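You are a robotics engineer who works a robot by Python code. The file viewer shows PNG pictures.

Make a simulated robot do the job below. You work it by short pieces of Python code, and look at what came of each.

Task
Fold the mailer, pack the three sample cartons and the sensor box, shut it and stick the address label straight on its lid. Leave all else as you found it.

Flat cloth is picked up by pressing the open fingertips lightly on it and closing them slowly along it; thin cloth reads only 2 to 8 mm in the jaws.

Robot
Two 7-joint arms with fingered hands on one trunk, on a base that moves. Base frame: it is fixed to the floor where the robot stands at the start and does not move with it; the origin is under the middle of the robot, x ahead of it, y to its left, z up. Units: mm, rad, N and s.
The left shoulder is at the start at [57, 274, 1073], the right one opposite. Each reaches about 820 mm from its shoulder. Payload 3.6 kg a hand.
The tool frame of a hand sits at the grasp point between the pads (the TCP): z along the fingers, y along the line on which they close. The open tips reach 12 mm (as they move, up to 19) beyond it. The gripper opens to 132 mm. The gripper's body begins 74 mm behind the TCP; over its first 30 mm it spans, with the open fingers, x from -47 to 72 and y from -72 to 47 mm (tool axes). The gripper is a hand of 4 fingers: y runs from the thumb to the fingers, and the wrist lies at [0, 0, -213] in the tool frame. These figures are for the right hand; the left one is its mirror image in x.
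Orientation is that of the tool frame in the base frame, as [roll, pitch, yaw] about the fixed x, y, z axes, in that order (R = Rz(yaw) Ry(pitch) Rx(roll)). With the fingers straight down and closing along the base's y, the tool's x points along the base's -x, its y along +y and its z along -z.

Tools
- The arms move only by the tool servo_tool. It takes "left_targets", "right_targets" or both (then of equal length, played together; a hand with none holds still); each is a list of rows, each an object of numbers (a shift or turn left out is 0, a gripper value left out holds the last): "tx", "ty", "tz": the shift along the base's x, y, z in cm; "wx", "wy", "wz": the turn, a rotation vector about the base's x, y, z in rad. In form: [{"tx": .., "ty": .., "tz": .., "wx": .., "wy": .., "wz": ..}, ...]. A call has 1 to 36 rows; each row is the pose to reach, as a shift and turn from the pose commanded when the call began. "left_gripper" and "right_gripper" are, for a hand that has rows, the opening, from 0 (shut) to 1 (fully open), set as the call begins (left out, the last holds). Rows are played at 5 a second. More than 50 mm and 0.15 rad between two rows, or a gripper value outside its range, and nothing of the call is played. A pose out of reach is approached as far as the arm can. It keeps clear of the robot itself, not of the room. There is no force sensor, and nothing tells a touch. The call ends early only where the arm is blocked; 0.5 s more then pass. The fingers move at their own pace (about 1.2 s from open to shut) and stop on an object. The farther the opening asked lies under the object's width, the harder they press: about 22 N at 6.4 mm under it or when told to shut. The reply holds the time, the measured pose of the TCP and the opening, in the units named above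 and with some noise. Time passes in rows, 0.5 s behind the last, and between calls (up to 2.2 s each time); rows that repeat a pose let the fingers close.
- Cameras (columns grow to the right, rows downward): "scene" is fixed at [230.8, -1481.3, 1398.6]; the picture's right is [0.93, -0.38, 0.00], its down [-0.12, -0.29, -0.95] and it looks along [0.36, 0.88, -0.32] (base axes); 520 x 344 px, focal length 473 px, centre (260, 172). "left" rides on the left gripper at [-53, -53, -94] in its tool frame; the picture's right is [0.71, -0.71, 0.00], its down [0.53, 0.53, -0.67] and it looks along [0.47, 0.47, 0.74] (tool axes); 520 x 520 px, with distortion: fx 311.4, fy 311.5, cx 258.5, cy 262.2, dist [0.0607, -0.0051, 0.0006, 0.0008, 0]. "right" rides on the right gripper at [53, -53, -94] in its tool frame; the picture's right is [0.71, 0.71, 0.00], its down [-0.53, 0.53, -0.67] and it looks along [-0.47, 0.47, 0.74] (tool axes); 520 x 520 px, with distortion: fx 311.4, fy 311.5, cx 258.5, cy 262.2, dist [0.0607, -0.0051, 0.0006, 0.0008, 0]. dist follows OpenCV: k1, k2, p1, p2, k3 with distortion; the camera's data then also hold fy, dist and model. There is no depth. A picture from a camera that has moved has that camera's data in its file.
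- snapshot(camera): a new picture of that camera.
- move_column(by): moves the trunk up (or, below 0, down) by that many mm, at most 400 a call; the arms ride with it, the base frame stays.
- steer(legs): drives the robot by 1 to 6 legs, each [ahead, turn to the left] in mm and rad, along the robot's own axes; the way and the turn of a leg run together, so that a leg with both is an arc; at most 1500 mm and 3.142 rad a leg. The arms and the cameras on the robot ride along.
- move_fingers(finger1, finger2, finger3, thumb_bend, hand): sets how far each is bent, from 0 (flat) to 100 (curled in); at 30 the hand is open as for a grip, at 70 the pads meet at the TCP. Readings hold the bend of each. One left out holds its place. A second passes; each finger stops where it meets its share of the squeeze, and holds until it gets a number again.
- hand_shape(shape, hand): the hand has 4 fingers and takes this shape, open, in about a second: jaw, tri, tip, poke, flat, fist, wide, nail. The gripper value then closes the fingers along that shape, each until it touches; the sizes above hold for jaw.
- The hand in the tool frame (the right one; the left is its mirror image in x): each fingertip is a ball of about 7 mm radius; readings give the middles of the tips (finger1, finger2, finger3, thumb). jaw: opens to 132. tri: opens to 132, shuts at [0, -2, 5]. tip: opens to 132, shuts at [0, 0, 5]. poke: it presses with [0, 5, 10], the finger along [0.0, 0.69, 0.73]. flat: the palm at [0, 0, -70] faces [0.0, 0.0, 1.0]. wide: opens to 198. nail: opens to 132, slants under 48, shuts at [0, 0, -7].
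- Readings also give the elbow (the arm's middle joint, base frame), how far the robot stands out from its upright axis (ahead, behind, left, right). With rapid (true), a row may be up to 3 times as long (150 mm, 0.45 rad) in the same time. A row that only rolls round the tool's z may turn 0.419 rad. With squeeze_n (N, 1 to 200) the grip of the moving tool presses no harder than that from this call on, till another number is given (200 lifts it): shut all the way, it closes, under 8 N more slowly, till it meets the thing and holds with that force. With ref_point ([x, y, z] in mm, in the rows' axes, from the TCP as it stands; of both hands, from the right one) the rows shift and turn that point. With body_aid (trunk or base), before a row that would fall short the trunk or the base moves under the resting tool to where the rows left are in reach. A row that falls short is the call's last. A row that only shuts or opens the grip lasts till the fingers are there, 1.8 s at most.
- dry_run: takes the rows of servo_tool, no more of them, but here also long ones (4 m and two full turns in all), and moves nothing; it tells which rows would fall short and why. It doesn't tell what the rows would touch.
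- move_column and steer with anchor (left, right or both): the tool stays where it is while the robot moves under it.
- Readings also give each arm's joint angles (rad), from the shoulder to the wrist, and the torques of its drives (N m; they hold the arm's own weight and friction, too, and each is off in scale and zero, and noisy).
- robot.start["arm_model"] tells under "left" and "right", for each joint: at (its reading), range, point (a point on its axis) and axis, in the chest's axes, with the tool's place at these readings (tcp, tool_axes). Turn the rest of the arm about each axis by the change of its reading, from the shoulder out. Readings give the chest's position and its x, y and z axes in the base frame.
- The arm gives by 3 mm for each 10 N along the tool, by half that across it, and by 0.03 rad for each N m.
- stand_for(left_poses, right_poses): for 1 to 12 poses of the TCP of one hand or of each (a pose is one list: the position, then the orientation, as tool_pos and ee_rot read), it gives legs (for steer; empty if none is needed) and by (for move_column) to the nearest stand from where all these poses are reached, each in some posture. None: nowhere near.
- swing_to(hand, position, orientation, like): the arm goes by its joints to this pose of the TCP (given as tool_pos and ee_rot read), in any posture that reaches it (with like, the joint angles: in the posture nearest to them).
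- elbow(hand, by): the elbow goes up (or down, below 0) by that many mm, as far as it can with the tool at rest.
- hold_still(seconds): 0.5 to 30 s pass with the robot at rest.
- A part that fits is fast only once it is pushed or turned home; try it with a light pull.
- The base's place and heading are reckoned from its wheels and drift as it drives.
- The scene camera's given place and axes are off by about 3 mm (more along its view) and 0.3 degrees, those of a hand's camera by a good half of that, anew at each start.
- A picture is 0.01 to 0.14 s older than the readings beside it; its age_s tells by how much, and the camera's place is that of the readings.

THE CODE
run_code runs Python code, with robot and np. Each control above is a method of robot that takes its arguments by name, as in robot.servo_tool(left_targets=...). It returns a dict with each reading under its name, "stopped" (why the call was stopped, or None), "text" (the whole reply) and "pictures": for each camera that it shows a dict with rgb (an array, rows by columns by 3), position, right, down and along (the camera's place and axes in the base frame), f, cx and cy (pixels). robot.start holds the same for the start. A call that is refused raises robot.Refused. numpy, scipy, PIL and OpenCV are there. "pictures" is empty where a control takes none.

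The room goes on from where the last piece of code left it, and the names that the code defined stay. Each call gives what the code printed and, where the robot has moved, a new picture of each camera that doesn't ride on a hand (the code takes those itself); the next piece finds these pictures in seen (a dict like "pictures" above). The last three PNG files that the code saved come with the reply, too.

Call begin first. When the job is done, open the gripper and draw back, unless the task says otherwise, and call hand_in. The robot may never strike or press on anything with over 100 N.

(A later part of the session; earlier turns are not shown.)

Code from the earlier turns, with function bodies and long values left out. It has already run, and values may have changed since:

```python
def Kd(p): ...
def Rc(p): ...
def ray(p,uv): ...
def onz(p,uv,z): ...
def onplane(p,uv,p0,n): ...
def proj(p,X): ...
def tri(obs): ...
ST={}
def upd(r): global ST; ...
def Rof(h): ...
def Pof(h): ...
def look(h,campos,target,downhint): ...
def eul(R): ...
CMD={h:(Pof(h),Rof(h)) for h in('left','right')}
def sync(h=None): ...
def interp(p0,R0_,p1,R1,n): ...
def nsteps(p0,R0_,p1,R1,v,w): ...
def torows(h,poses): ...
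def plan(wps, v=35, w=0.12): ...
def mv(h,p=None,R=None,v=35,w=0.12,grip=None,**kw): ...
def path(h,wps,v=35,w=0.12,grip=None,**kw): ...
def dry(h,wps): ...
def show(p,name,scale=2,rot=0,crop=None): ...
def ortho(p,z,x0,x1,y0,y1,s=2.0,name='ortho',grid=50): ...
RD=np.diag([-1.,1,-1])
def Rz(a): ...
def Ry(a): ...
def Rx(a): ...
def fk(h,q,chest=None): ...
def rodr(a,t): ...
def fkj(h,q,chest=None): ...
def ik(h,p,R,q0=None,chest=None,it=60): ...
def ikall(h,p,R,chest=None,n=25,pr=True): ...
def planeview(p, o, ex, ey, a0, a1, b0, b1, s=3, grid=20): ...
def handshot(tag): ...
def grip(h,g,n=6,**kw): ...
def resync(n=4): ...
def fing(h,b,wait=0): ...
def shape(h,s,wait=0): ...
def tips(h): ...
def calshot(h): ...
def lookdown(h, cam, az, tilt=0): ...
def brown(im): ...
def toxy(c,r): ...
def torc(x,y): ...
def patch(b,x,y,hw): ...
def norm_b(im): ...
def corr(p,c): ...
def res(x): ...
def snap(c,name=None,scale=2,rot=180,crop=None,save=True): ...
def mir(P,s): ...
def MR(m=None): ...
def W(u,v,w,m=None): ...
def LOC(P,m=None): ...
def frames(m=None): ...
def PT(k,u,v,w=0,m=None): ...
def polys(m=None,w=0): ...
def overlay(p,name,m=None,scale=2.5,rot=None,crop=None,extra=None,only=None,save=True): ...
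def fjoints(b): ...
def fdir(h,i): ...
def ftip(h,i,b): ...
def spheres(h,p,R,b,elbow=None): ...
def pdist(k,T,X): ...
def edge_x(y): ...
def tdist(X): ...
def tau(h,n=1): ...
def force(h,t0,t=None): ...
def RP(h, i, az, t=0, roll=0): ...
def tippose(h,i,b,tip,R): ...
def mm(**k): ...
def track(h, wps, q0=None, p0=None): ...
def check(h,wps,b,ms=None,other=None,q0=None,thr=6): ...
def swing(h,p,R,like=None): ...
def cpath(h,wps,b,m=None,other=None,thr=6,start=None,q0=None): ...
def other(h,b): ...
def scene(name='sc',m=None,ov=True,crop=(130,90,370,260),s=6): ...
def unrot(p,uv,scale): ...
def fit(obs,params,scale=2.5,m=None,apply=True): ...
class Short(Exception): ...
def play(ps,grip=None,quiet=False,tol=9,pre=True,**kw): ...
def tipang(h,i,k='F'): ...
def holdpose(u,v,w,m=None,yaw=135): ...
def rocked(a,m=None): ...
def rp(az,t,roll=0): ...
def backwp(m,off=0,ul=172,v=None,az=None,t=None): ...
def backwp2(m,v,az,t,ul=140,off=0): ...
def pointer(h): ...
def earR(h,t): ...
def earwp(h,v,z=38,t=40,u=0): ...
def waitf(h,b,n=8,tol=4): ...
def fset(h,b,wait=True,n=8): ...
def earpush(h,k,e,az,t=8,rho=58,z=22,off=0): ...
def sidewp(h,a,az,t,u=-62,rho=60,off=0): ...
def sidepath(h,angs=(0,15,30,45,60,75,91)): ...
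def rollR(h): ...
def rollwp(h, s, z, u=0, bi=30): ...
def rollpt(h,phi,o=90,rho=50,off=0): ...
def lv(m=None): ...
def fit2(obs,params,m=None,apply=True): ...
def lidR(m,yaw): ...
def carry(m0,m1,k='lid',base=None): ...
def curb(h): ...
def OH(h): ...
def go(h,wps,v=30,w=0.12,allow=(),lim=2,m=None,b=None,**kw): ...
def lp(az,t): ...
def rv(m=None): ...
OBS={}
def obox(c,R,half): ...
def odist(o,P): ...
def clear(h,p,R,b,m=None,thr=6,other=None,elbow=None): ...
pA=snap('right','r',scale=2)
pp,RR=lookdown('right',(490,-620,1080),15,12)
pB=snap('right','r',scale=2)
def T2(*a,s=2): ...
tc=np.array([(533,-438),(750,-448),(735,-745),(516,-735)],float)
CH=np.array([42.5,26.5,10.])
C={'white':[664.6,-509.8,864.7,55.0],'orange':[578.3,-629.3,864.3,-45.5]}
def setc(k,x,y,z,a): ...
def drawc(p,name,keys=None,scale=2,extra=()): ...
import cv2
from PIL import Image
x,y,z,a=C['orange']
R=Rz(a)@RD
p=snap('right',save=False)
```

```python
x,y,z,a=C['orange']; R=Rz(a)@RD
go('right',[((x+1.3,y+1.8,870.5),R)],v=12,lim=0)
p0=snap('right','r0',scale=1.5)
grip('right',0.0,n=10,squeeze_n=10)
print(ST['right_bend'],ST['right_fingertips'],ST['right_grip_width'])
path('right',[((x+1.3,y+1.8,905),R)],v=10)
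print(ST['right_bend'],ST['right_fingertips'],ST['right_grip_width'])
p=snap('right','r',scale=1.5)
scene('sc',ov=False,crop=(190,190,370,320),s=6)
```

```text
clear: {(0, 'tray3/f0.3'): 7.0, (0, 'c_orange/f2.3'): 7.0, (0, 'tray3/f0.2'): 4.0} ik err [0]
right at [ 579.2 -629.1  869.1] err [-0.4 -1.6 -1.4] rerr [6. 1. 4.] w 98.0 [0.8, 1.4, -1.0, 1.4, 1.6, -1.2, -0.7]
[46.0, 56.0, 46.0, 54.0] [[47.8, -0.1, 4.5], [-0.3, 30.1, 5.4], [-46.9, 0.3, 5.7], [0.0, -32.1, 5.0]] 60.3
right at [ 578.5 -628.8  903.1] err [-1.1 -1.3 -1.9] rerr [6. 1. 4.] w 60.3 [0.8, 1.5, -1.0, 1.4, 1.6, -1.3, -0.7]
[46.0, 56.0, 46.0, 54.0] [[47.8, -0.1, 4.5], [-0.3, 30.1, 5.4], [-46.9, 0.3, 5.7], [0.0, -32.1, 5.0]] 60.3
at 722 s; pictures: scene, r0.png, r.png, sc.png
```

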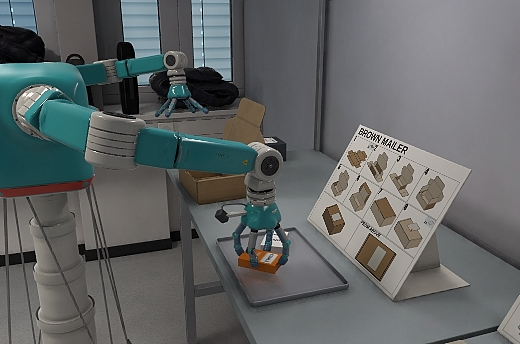

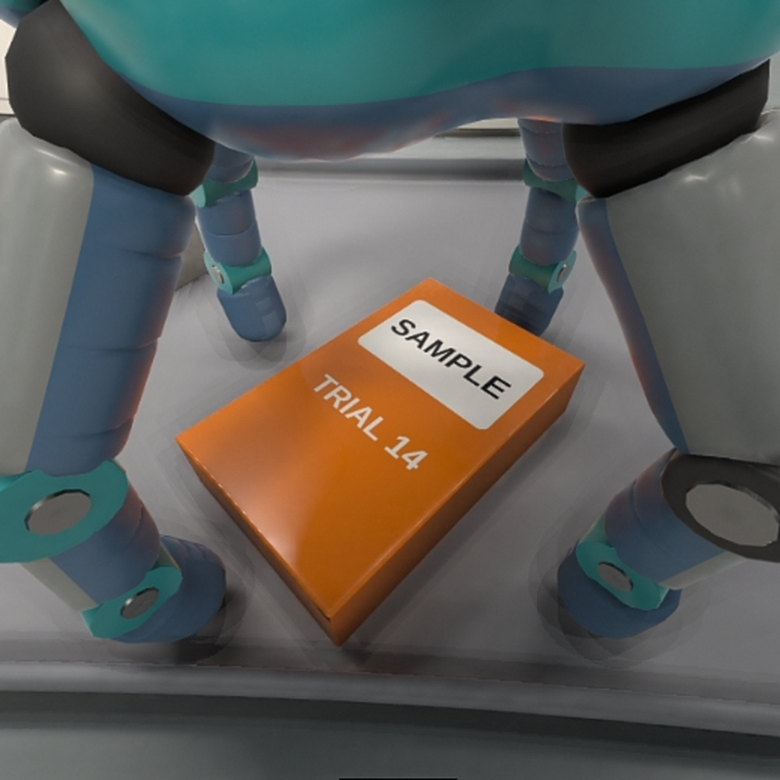

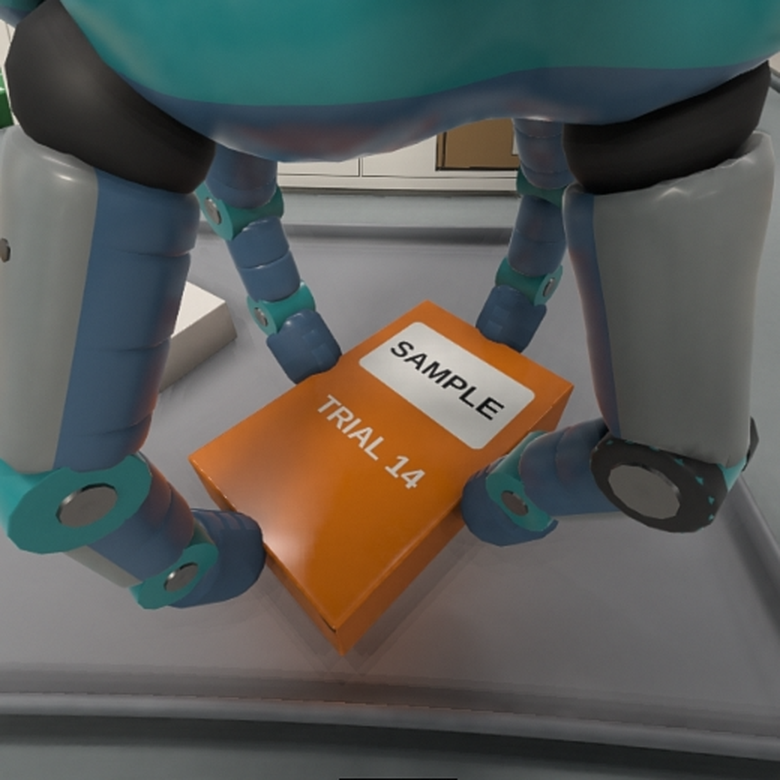

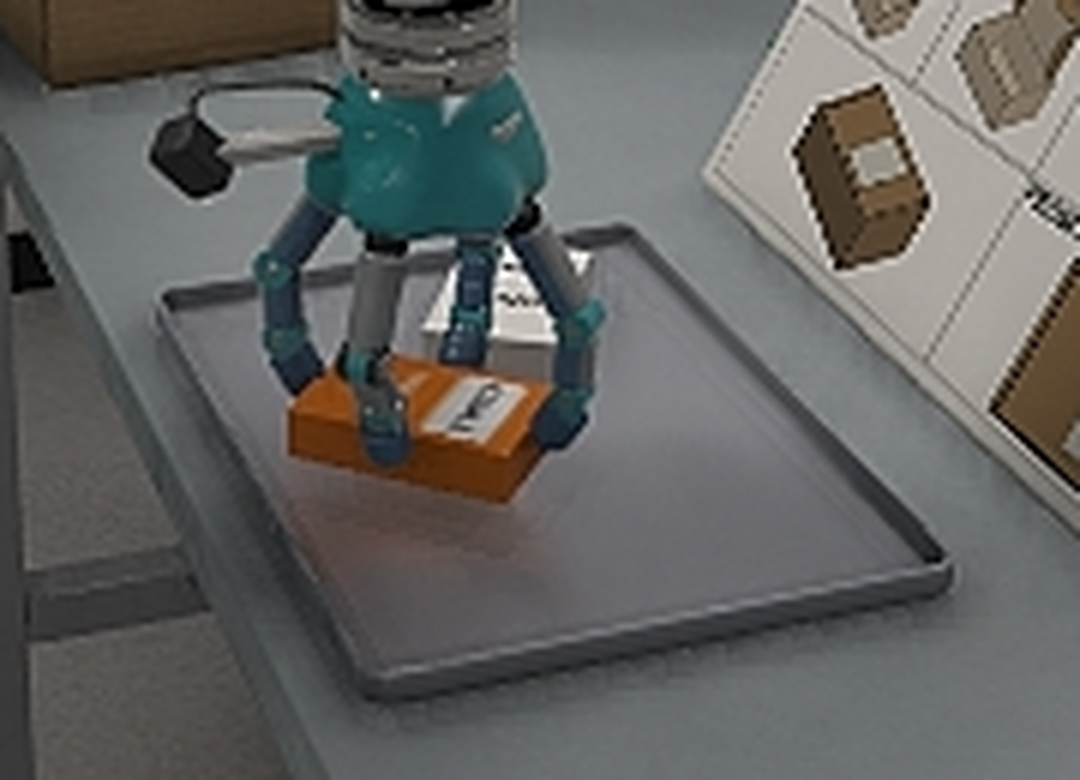

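```python
from scipy.optimize import least_squares
def fitrect(p,uvs,s,z0,dims=(42.5,26.5),free=True):
    P=np.array([onz(p,unrot(p,uv,s),z0) for uv in uvs]); c=P.mean(0); d=(P[0]+P[1]-P[2]-P[3]); a0=np.degrees(np.arctan2(d[1],d[0]))
    sg=np.sign((Rz(a0).T@(P[0]-c))[1])
    Q=np.array([(1,sg,0),(1,-sg,0),(-1,-sg,0),(-1,sg,0)])*[*dims,0]
    U=np.array([unrot(p,uv,s) for uv in uvs])
    def f(x):
        R=Rz(x[3])@(Ry(x[4])@Rx(x[5]) if free else np.eye(3))
        return np.concatenate([np.array(proj(p,x[:3]+R@q)).ravel()[:2]-u for q,u in zip(Q,U)]+[1e-3*x[4:6]])
    r=least_squares(f,[*c,a0,0,0]); return np.round(r.x,1),round(float(np.abs(r.fun).max()),1)
print(fitrect(p0,[(429,279),(585,366),(335,620),(178,440)],1.5,874))
print(fitrect(p,[(430,301),(574,385),(337,625),(191,459)],1.5,905))
print(ST['right_tool_pos'])
upd(robot.hold_still(seconds=2))
p2=snap('right','r',scale=1.5)
print(ST['right_bend'],ST['right_fingertips'])
```

```text
(array([ 578.6, -629.7,  874.6,  -45. ,    0.4,    0.8]), 0.4)
(array([ 579.1, -628.8,  900.5,  -45.3,    0.5,   -0.8]), 1.0)
[578.5, -628.8, 903.1]
[46.0, 56.0, 46.0, 54.0] [[47.8, -0.1, 4.5], [-0.3, 30.1, 5.4], [-46.9, 0.3, 5.7], [0.0, -32.1, 5.0]]
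at 724 s; pictures: scene, r.png
```

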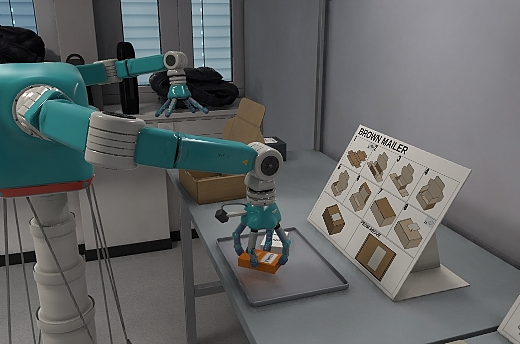

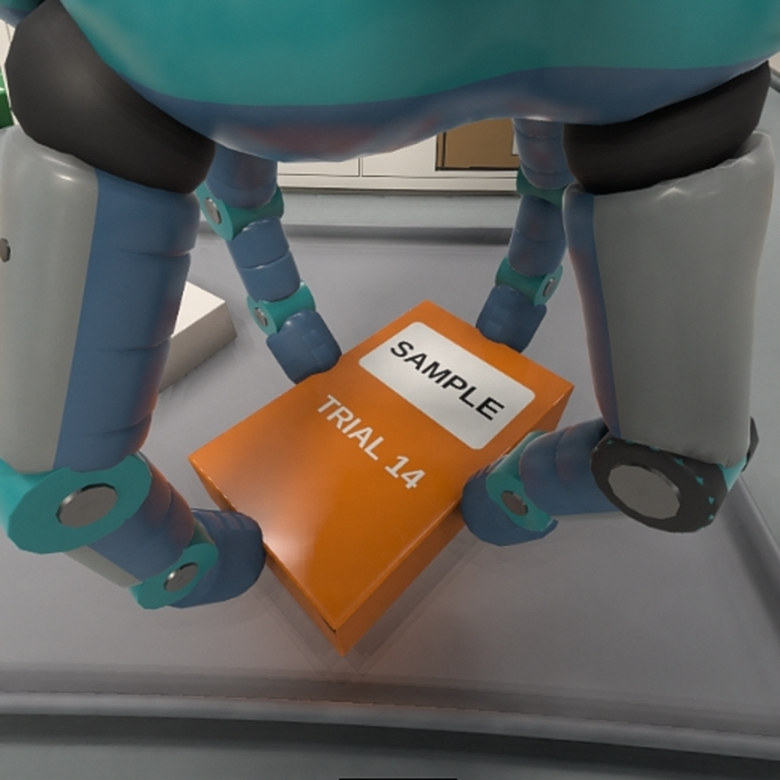

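```python
x,y,z,a=C['orange']; R=Rz(a)@RD
path('right',[((x+1.3,y+1.8,878),R)],v=8)
grip('right',0.76,n=6)
print(ST['right_bend'])
path('right',[((x+1.3,y+1.8,869),R)],v=8)
grip('right',0.0,n=12,squeeze_n=18)
print(ST['right_bend'],ST['right_fingertips'],ST['right_grip_width'],ST['right_tool_pos'])
p0=snap('right','r0',scale=1.5)
path('right',[((x+1.3,y+1.8,879),R)],v=3)
p1=snap('right','r1',scale=1.5)
path('right',[((x+1.3,y+1.8,900),R)],v=6)
print(ST['right_bend'],ST['right_fingertips'],ST['right_grip_width'])
p=snap('right','r',scale=1.5)
```

```text
right at [ 577.8 -628.3  878.7] err [-1.8 -0.8  0.7] rerr [6. 1. 4.] w 60.3 [0.8, 1.4, -1.0, 1.4, 1.6, -1.3, -0.7]
[39.0, 40.0, 39.0, 39.0]
right at [ 578.8 -626.4  869. ] err [-0.8  1.1  0. ] rerr [6. 1. 4.] w 102.8 [0.7, 1.4, -1.0, 1.4, 1.6, -1.3, -0.7]
[46.0, 57.0, 46.0, 54.0] [[47.2, -0.2, 5.0], [-0.5, 27.8, 4.8], [-47.3, 0.3, 5.2], [-0.6, -31.8, 4.7]] 61.0 [578.3, -628.1, 868.1]
right at [ 577.8 -627.6  879.5] err [-1.8 -0.1  0.5] rerr [6. 1. 4.] w 61.0 [0.8, 1.4, -1.0, 1.4, 1.6, -1.3, -0.7]
right at [ 578.4 -627.7  900.2] err [-1.2 -0.2  0.2] rerr [ 6. -2.  4.] w 61.0 [0.8, 1.5, -1.0, 1.4, 1.6, -1.3, -0.7]
[46.0, 57.0, 46.0, 54.0] [[47.2, -0.2, 5.0], [-0.5, 27.8, 4.8], [-47.3, 0.3, 5.2], [-0.6, -31.8, 4.7]] 61.0
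at 736 s; pictures: scene, r0.png, r1.png, r.png
```

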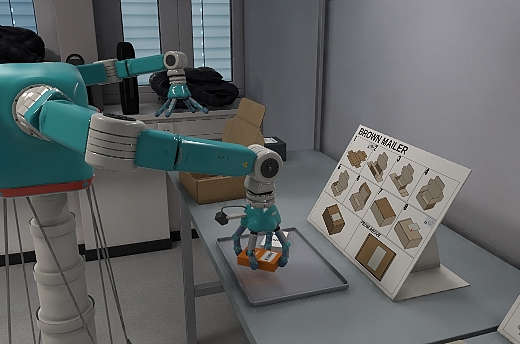

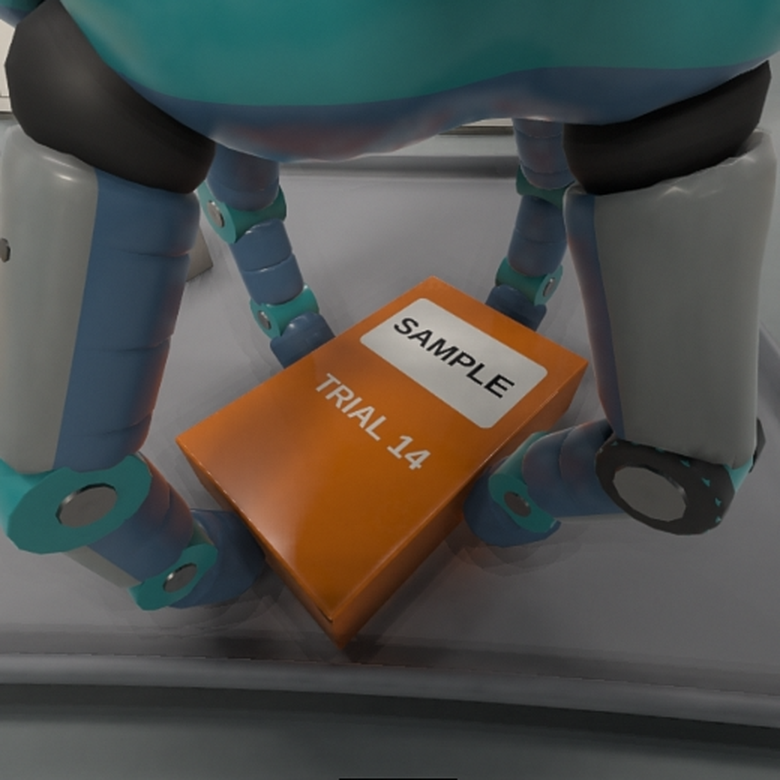

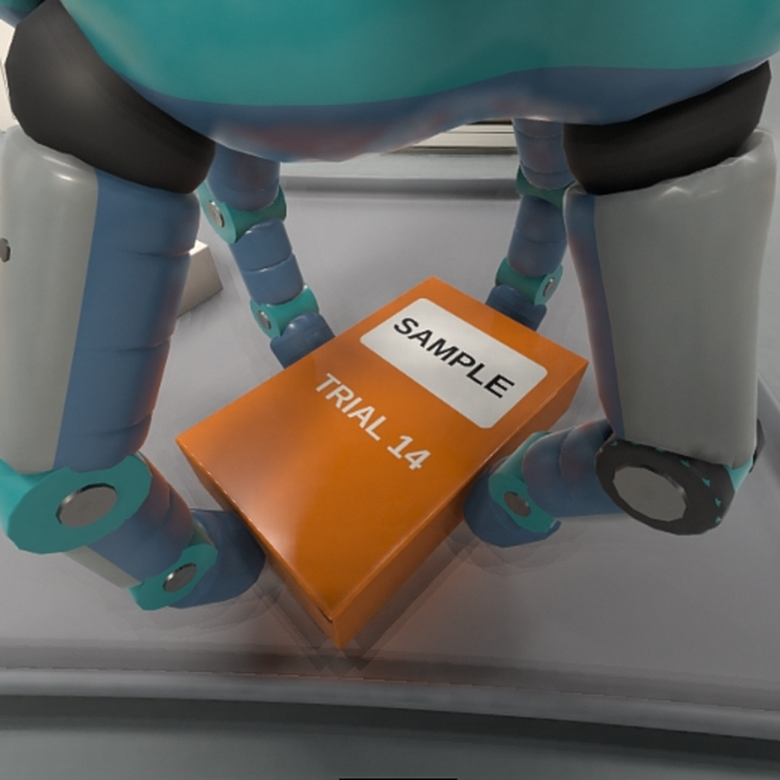

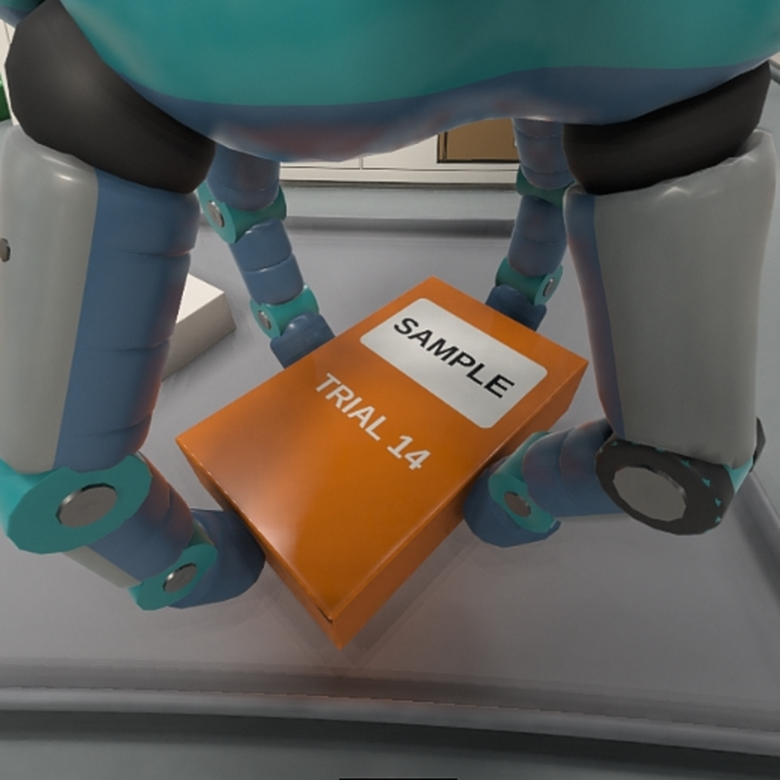

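```python
X=fitrect(p,[(430,278),(587,362),(334,619),(176,440)],1.5,905)[0]; print(X, ST['right_tool_pos'])
cn=X[:3]+Rz(X[3])@[-42.5,-26.5,0]
print([ (t,np.round((519-np.array(proj(p,cn-[0,0,t])).ravel()[:2]+0.5)*1.5)) for t in (16,18,20,22)])
del OBS['c_orange']; C.pop('orange')
x,y=CMD['right'][0][:2]
go('right',[((x,y,950),None),((600,-400,1000),Rz(-20)@RD),((600,-200,1000),RD),(W(0,44,125),RD)],v=30)
p=snap('right',save=False); overlay(p,'r',scale=2)
p=snap('left',save=False); overlay(p,'l',scale=2)
```

```text
[ 576.6 -628.9  906.   -44.9    0.4   -0.5] [578.4, -627.7, 900.2]
[(16, array([342., 646.])), (18, array([343., 649.])), (20, array([344., 651.])), (22, array([345., 654.]))]
clear: {} ik err [0, 0, 0, 0]
right at [632.9  -6.1 978.1] err [-2.1  0.9  0.4] rerr [ 3.  4. -1.] w 0.0 [1.5, 0.1, -1.2, 1.0, 1.4, -1.6, -0.4]
at 741 s; pictures: scene, r.png, l.png
```

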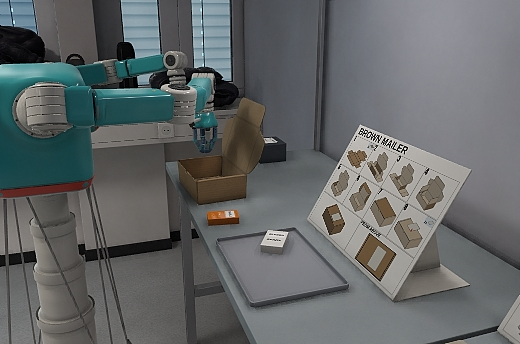

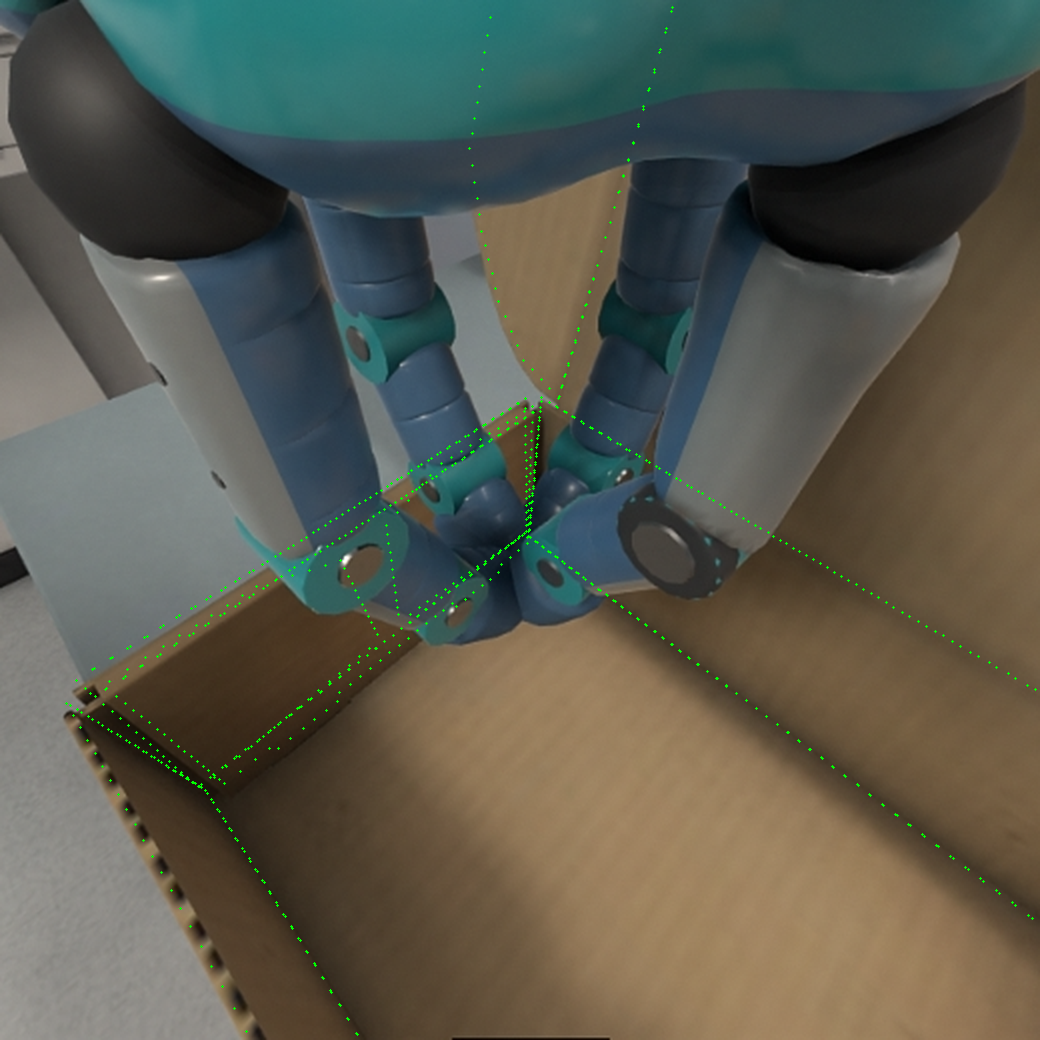

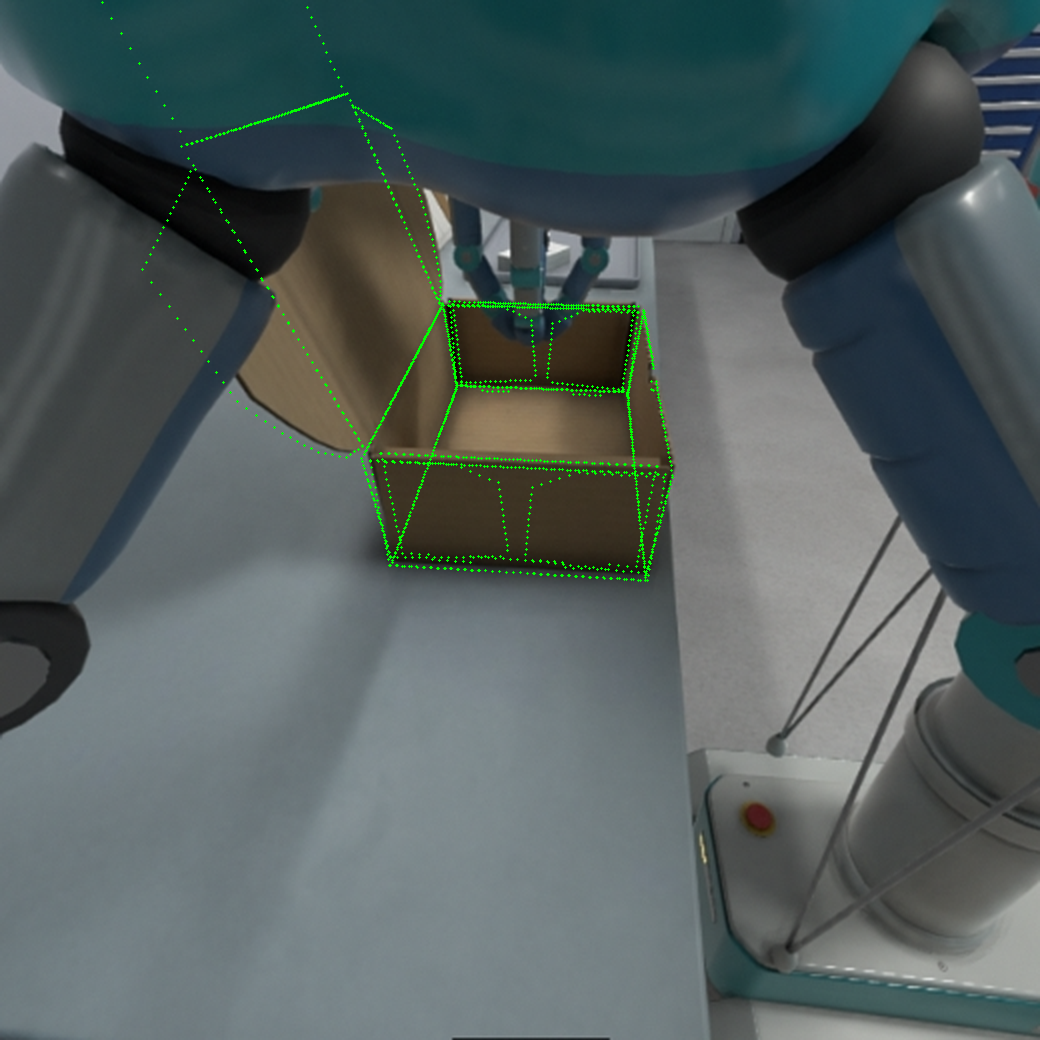

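```python
print(ST['right_bend'])
scene('sc',ov=False,crop=(160,150,360,300),s=6)
pp,RR=lookdown('right',(560,-400,1090),45,12)
go('right',[(W(-20,0,170),RD),(pp,RR)],v=35,b=[70]*4)
grip('right',1.0,n=7,squeeze_n=200)
pA=snap('right','r',scale=2)
ortho(pA,868,500,760,-460,-180,s=3,name='o1')
```

```text
[70.0, 71.0, 70.0, 70.0]
clear: {} ik err [0, 0]
right at [ 594.2 -360.6  981. ] err [-2.5 -0.6 -0.1] rerr [ 5. -1. -1.] w 0.0 [1.3, 1.1, -1.1, 1.7, 1.6, -1.8, -0.6]
at 746 s; pictures: scene, sc.png, r.png, o1.png
```

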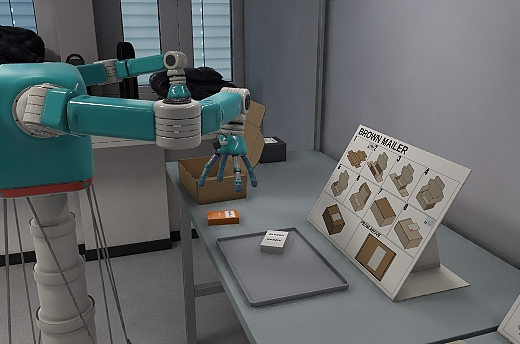

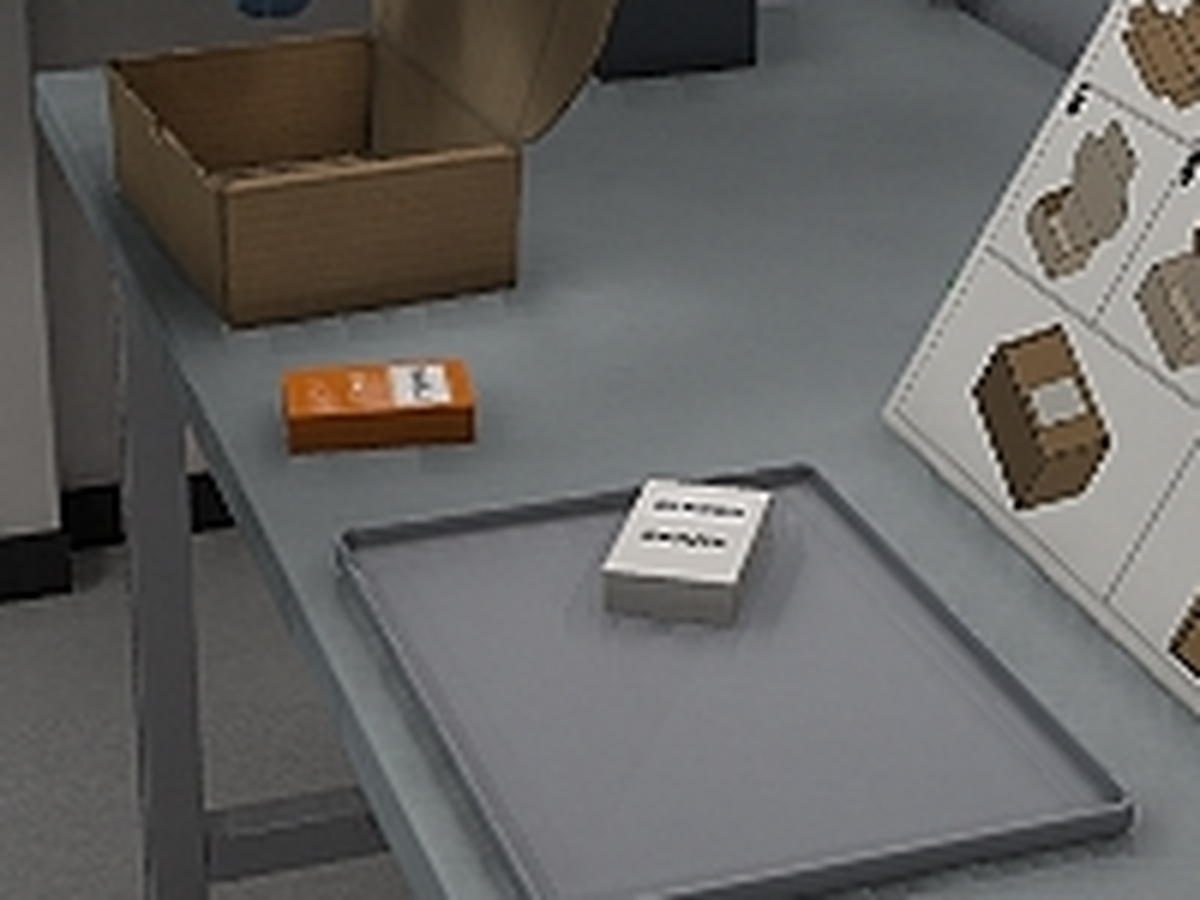

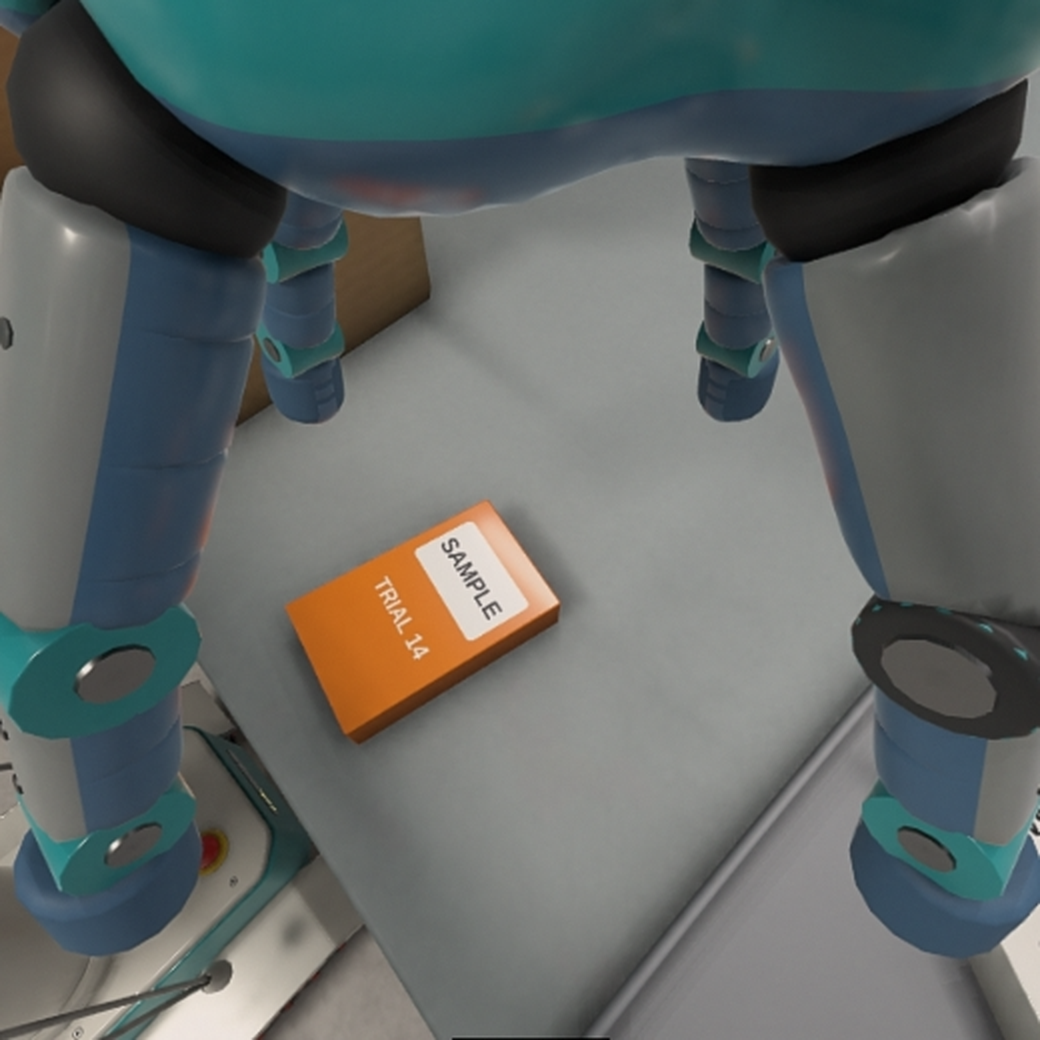

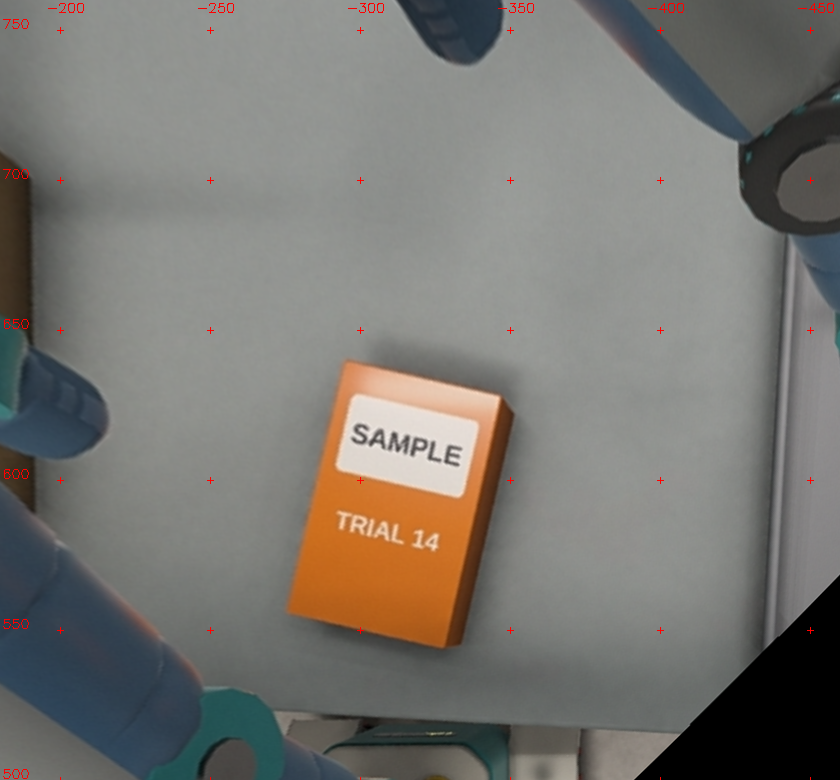

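```python
X,e=fitrect(pA,[(486,501),(559,604),(347,734),(285,607)],2,868,free=False); print(X,e)
```

```text
[ 591.8 -311.9  868.6  -12.7    0.     0. ] 0.6
at 746 s; pictures: none, as the robot has not moved
```

```python
CH=np.array([42.5,26.5,9.2])
setc('orange',591.8,-311.9,859.3,-12.7)
def goto(h,p,R,v=10,n=1):
    # move and trim the residual error
    p=np.array(p,float); path(h,[(p,R)],v=v,quiet=True)
    for i in range(n):
        e=np.array(ST[h+'_tool_pos'])-p
        if np.abs(e).max()>1.2: path(h,[(CMD[h][0]-0.8*e,R)],v=v,quiet=True)
    print(h,'at',ST[h+'_tool_pos'],'want',np.round(p,1))
def gray(p): return cv2.cvtColor(np.ascontiguousarray(p['rgb'][::-1,::-1]),cv2.COLOR_RGB2GRAY).astype(np.float32)
def slip(ref,h='right',box=(215,215,330,300)):
    p=snap(h,save=False); a=gray(ref); b=gray(p); x0,y0,x1,y1=box; m=30
    r=cv2.matchTemplate(b[y0-m:y1+m,x0-m:x1+m],a[y0:y1,x0:x1],cv2.TM_CCOEFF_NORMED); j,i=np.unravel_index(r.argmax(),r.shape)
    print('  shift px',int(i-m),int(j-m),'ncc %.2f'%r.max(),ST[h+'_bend'],ST[h+'_grip_width']); return (i-m,j-m,r.max())
x,y,z,a=C['orange']; R=Rz(a)@RD
grip('right',0.78)
go('right',[((x,y,900),R)],v=25)
goto('right',(x,y,864),R,v=10)
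t0=tau('right',4)
grip('right',0.0,n=12,squeeze_n=200)
print(ST['right_bend'],ST['right_fingertips'],ST['right_tool_pos'],'F',np.round(force('right',t0,tau('right',4)),1))
ref=snap('right','r0',scale=1.5)
c0=CMD['right'][0].copy()
path('right',[(c0+[0,0,12],R)],v=4,quiet=True); slip(ref)
print('F',np.round(force('right',t0,tau('right',4)),1)); slip(ref)
for v in (8,16,30):
    path('right',[(c0+[60,0,12],R),(c0+[0,0,12],R)],v=v,quiet=True); s=slip(ref)
    if s[1]>5: break
p=snap('right','r',scale=1.5)
```

```text
clear: {} ik err [0]
right at [ 591.7 -311.2  900.1] err [-0.1  0.7  0.1] rerr [5. 6. 0.] w 102.0 [1.1, 1.0, -1.2, 1.8, 1.4, -1.5, -0.3]
right at [592.2, -312.5, 865.0] want [ 591.8 -311.9  864. ]
[45.0, 57.0, 47.0, 54.0] [[47.2, 0.3, 5.0], [0.3, 29.1, 5.3], [-46.4, 0.2, 5.4], [-0.2, -32.5, 5.5]] [592.3, -312.7, 865.3] F [ 0.1 -0.5 -0.1]
  shift px 0 0 ncc 1.00 [45.0, 57.0, 47.0, 54.0] 60.1
F [-0.6 -0.8  0.7]
  shift px 0 0 ncc 1.00 [45.0, 57.0, 47.0, 54.0] 60.1
  shift px 0 0 ncc 1.00 [46.0, 57.0, 47.0, 54.0] 59.8
  shift px 0 0 ncc 0.99 [46.0, 57.0, 47.0, 54.0] 59.3
  shift px 0 0 ncc 1.00 [46.0, 57.0, 47.0, 54.0] 59.3
at 770 s; pictures: scene, r0.png, r.png
```

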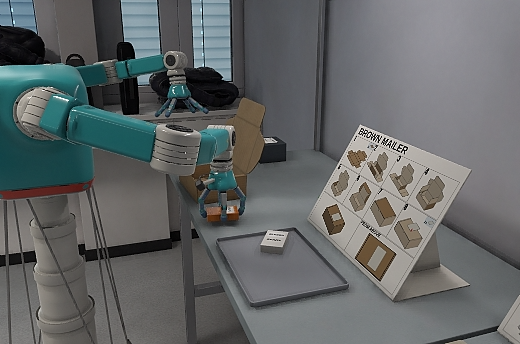

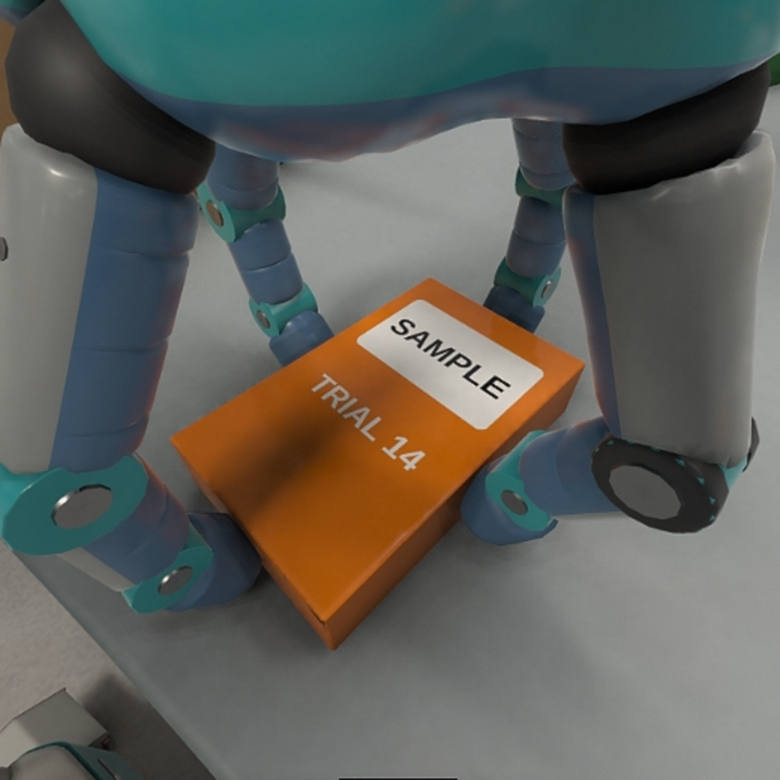

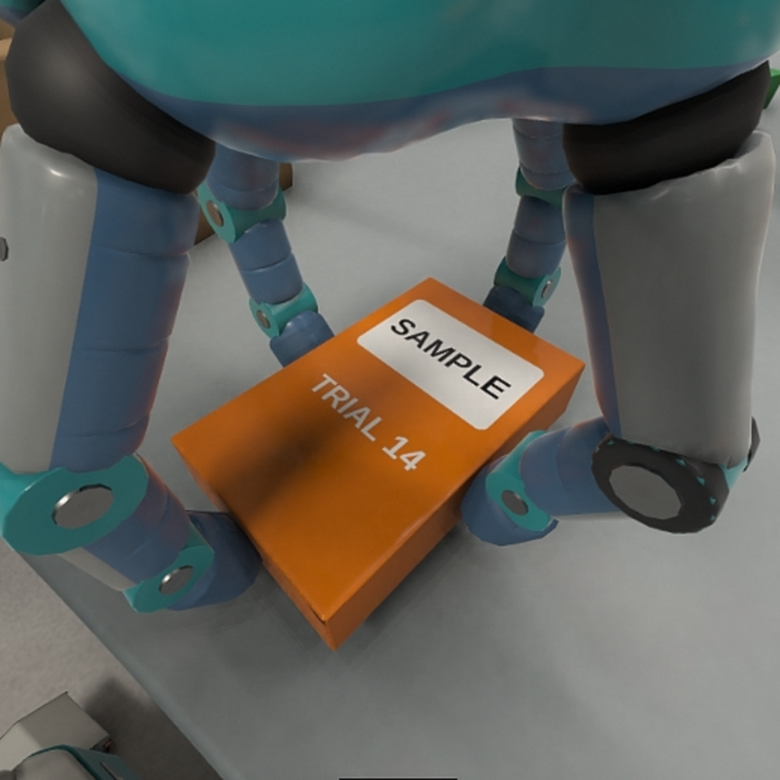

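```python
for v in (8,20):
    path('right',[(c0+[0,0,30],R),(c0+[0,0,10],R),(c0+[0,0,30],R),(c0+[0,0,12],R)],v=v,quiet=True); s=slip(ref)
    if s[1]>4: raise SystemExit
path('right',[(c0+[10,0,12],Rz(-25)@R),(c0+[10,0,12],RD)],v=20,w=0.12,quiet=True); s=slip(ref)
path('right',[(c0+[10,-40,12],RD),(c0+[10,30,12],RD)],v=30,quiet=True); s=slip(ref)
print(ST['right_fingertips'])
```

```text
shift px 0 0 ncc 0.99 [46.0, 57.0, 47.0, 54.0] 59.2
  shift px 0 0 ncc 0.99 [46.0, 57.0, 47.0, 54.0] 59.7
  shift px 1 0 ncc 0.90 [46.0, 57.0, 47.0, 54.0] 59.4
  shift px 1 0 ncc 0.92 [46.0, 57.0, 47.0, 54.0] 59.4
[[46.8, -0.6, 4.5], [-0.5, 28.4, 5.2], [-44.7, 0.7, 5.4], [-0.2, -32.5, 5.5]]
at 778 s; pictures: scene
```

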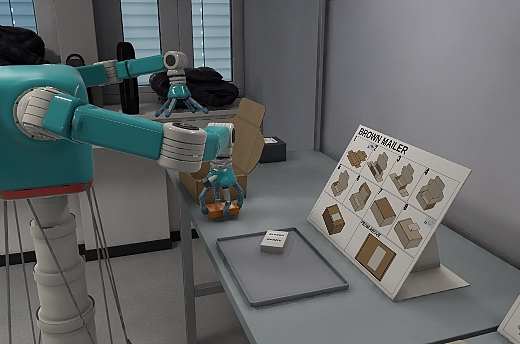

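```python
OBS.pop('c_orange',None); C.pop('orange',None)
ref=snap('right',save=False)
def carry_chk(wps,v=8,h='right',**kw):
    for wp in wps:
        go(h,[wp],v=v,w=0.06,quiet=True,**kw)
        s=slip(ref,h)
        if abs(s[1])>3 or s[2]<0.6: print('SLIP'); raise Short()
carry_chk([((632,-262,878),RD),((632,-262,958),RD),(W(0,-100,105),RD),(W(0,42,105),RD),(W(1,44,50),RD)])
p=snap('right',save=False); overlay(p,'r',scale=2)
print(ST['right_tool_pos'],W(1,44,50))
```

```text
clear: {} ik err [0]
  shift px 0 0 ncc 1.00 [46.0, 57.0, 47.0, 54.0] 59.4
clear: {} ik err [0]
  shift px 0 0 ncc 0.99 [46.0, 57.0, 47.0, 54.0] 60.1
clear: {} ik err [0]
  shift px 0 0 ncc 0.95 [46.0, 57.0, 47.0, 54.0] 59.8
clear: {} ik err [0]
  shift px 0 0 ncc 0.90 [46.0, 57.0, 47.0, 54.0] 59.8
clear: {} ik err [0]
  shift px 0 0 ncc 0.89 [46.0, 57.0, 47.0, 54.0] 59.8
[635.1, -7.3, 902.6] [636.   -7.  902.7]
at 791 s; pictures: scene, r.png
```

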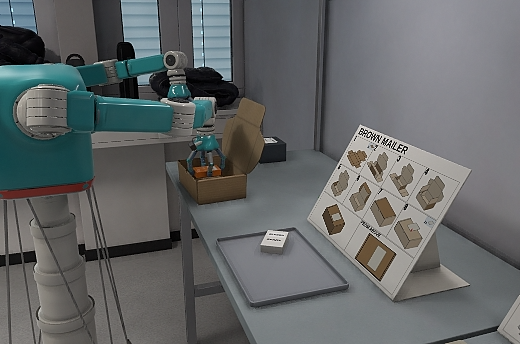

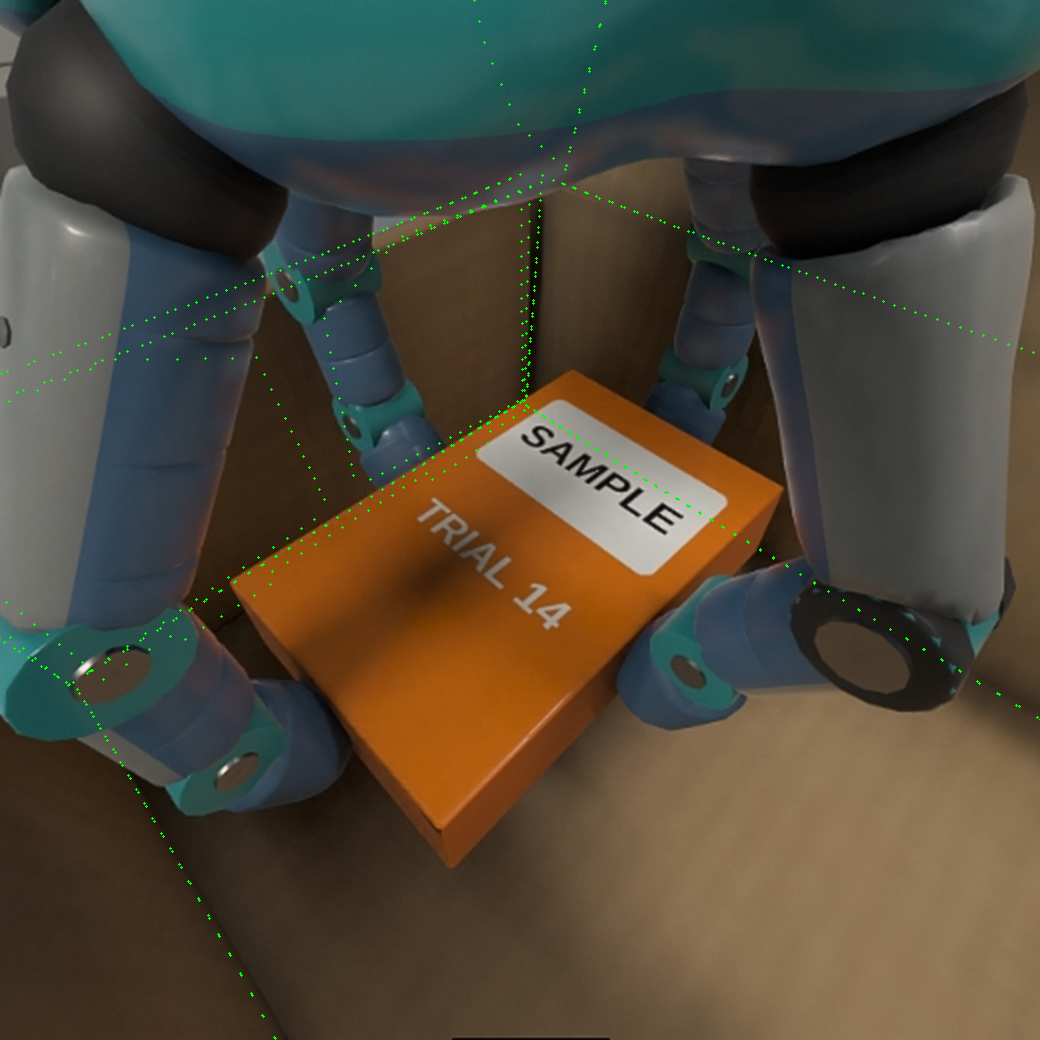

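```python
goto('right',W(1,44,15),RD,v=6)
fset('right',[42,50,42,50]); print(ST['right_fingertips'])
print(clear('right',*CMD['right'],curb('right'),thr=10))
path('right',[(W(1,44,45),RD)],v=8,quiet=True)
go('right',[(W(0,40,110),RD),(W(-25,-20,150),RD)],v=20)
p=snap('right',save=False); overlay(p,'r',scale=2)
p=snap('left',save=False); overlay(p,'l',scale=2)
```

```text
right at [636.2, -8.1, 867.2] want [636.   -7.  867.7]
right bend [42.0, 50.0, 42.0, 49.0]
[[53.0, -0.5, 5.2], [-0.3, 40.5, 5.2], [-54.1, 0.2, 4.8], [-0.8, -39.9, 4.4]]
['base/f0.3 3', 'B/f2.1 9', 'eFL/f1.0 10', 'eBL/f1.0 9', 'oL/f1.0 10', 'iL/f1.0 2', 'table/f0.3 5']
clear: {(0, 'sL/f1.1'): 7.0, (0, 'iL/f1.1'): 5.0} ik err [0, 0]
right at [ 607.4  -71.7 1001. ] err [-2.6 -0.7 -1.7] rerr [ 4.  6. -3.] w 51.5 [1.5, 0.4, -1.1, 1.4, 1.5, -1.7, -0.3]
at 797 s; pictures: scene, r.png, l.png
```

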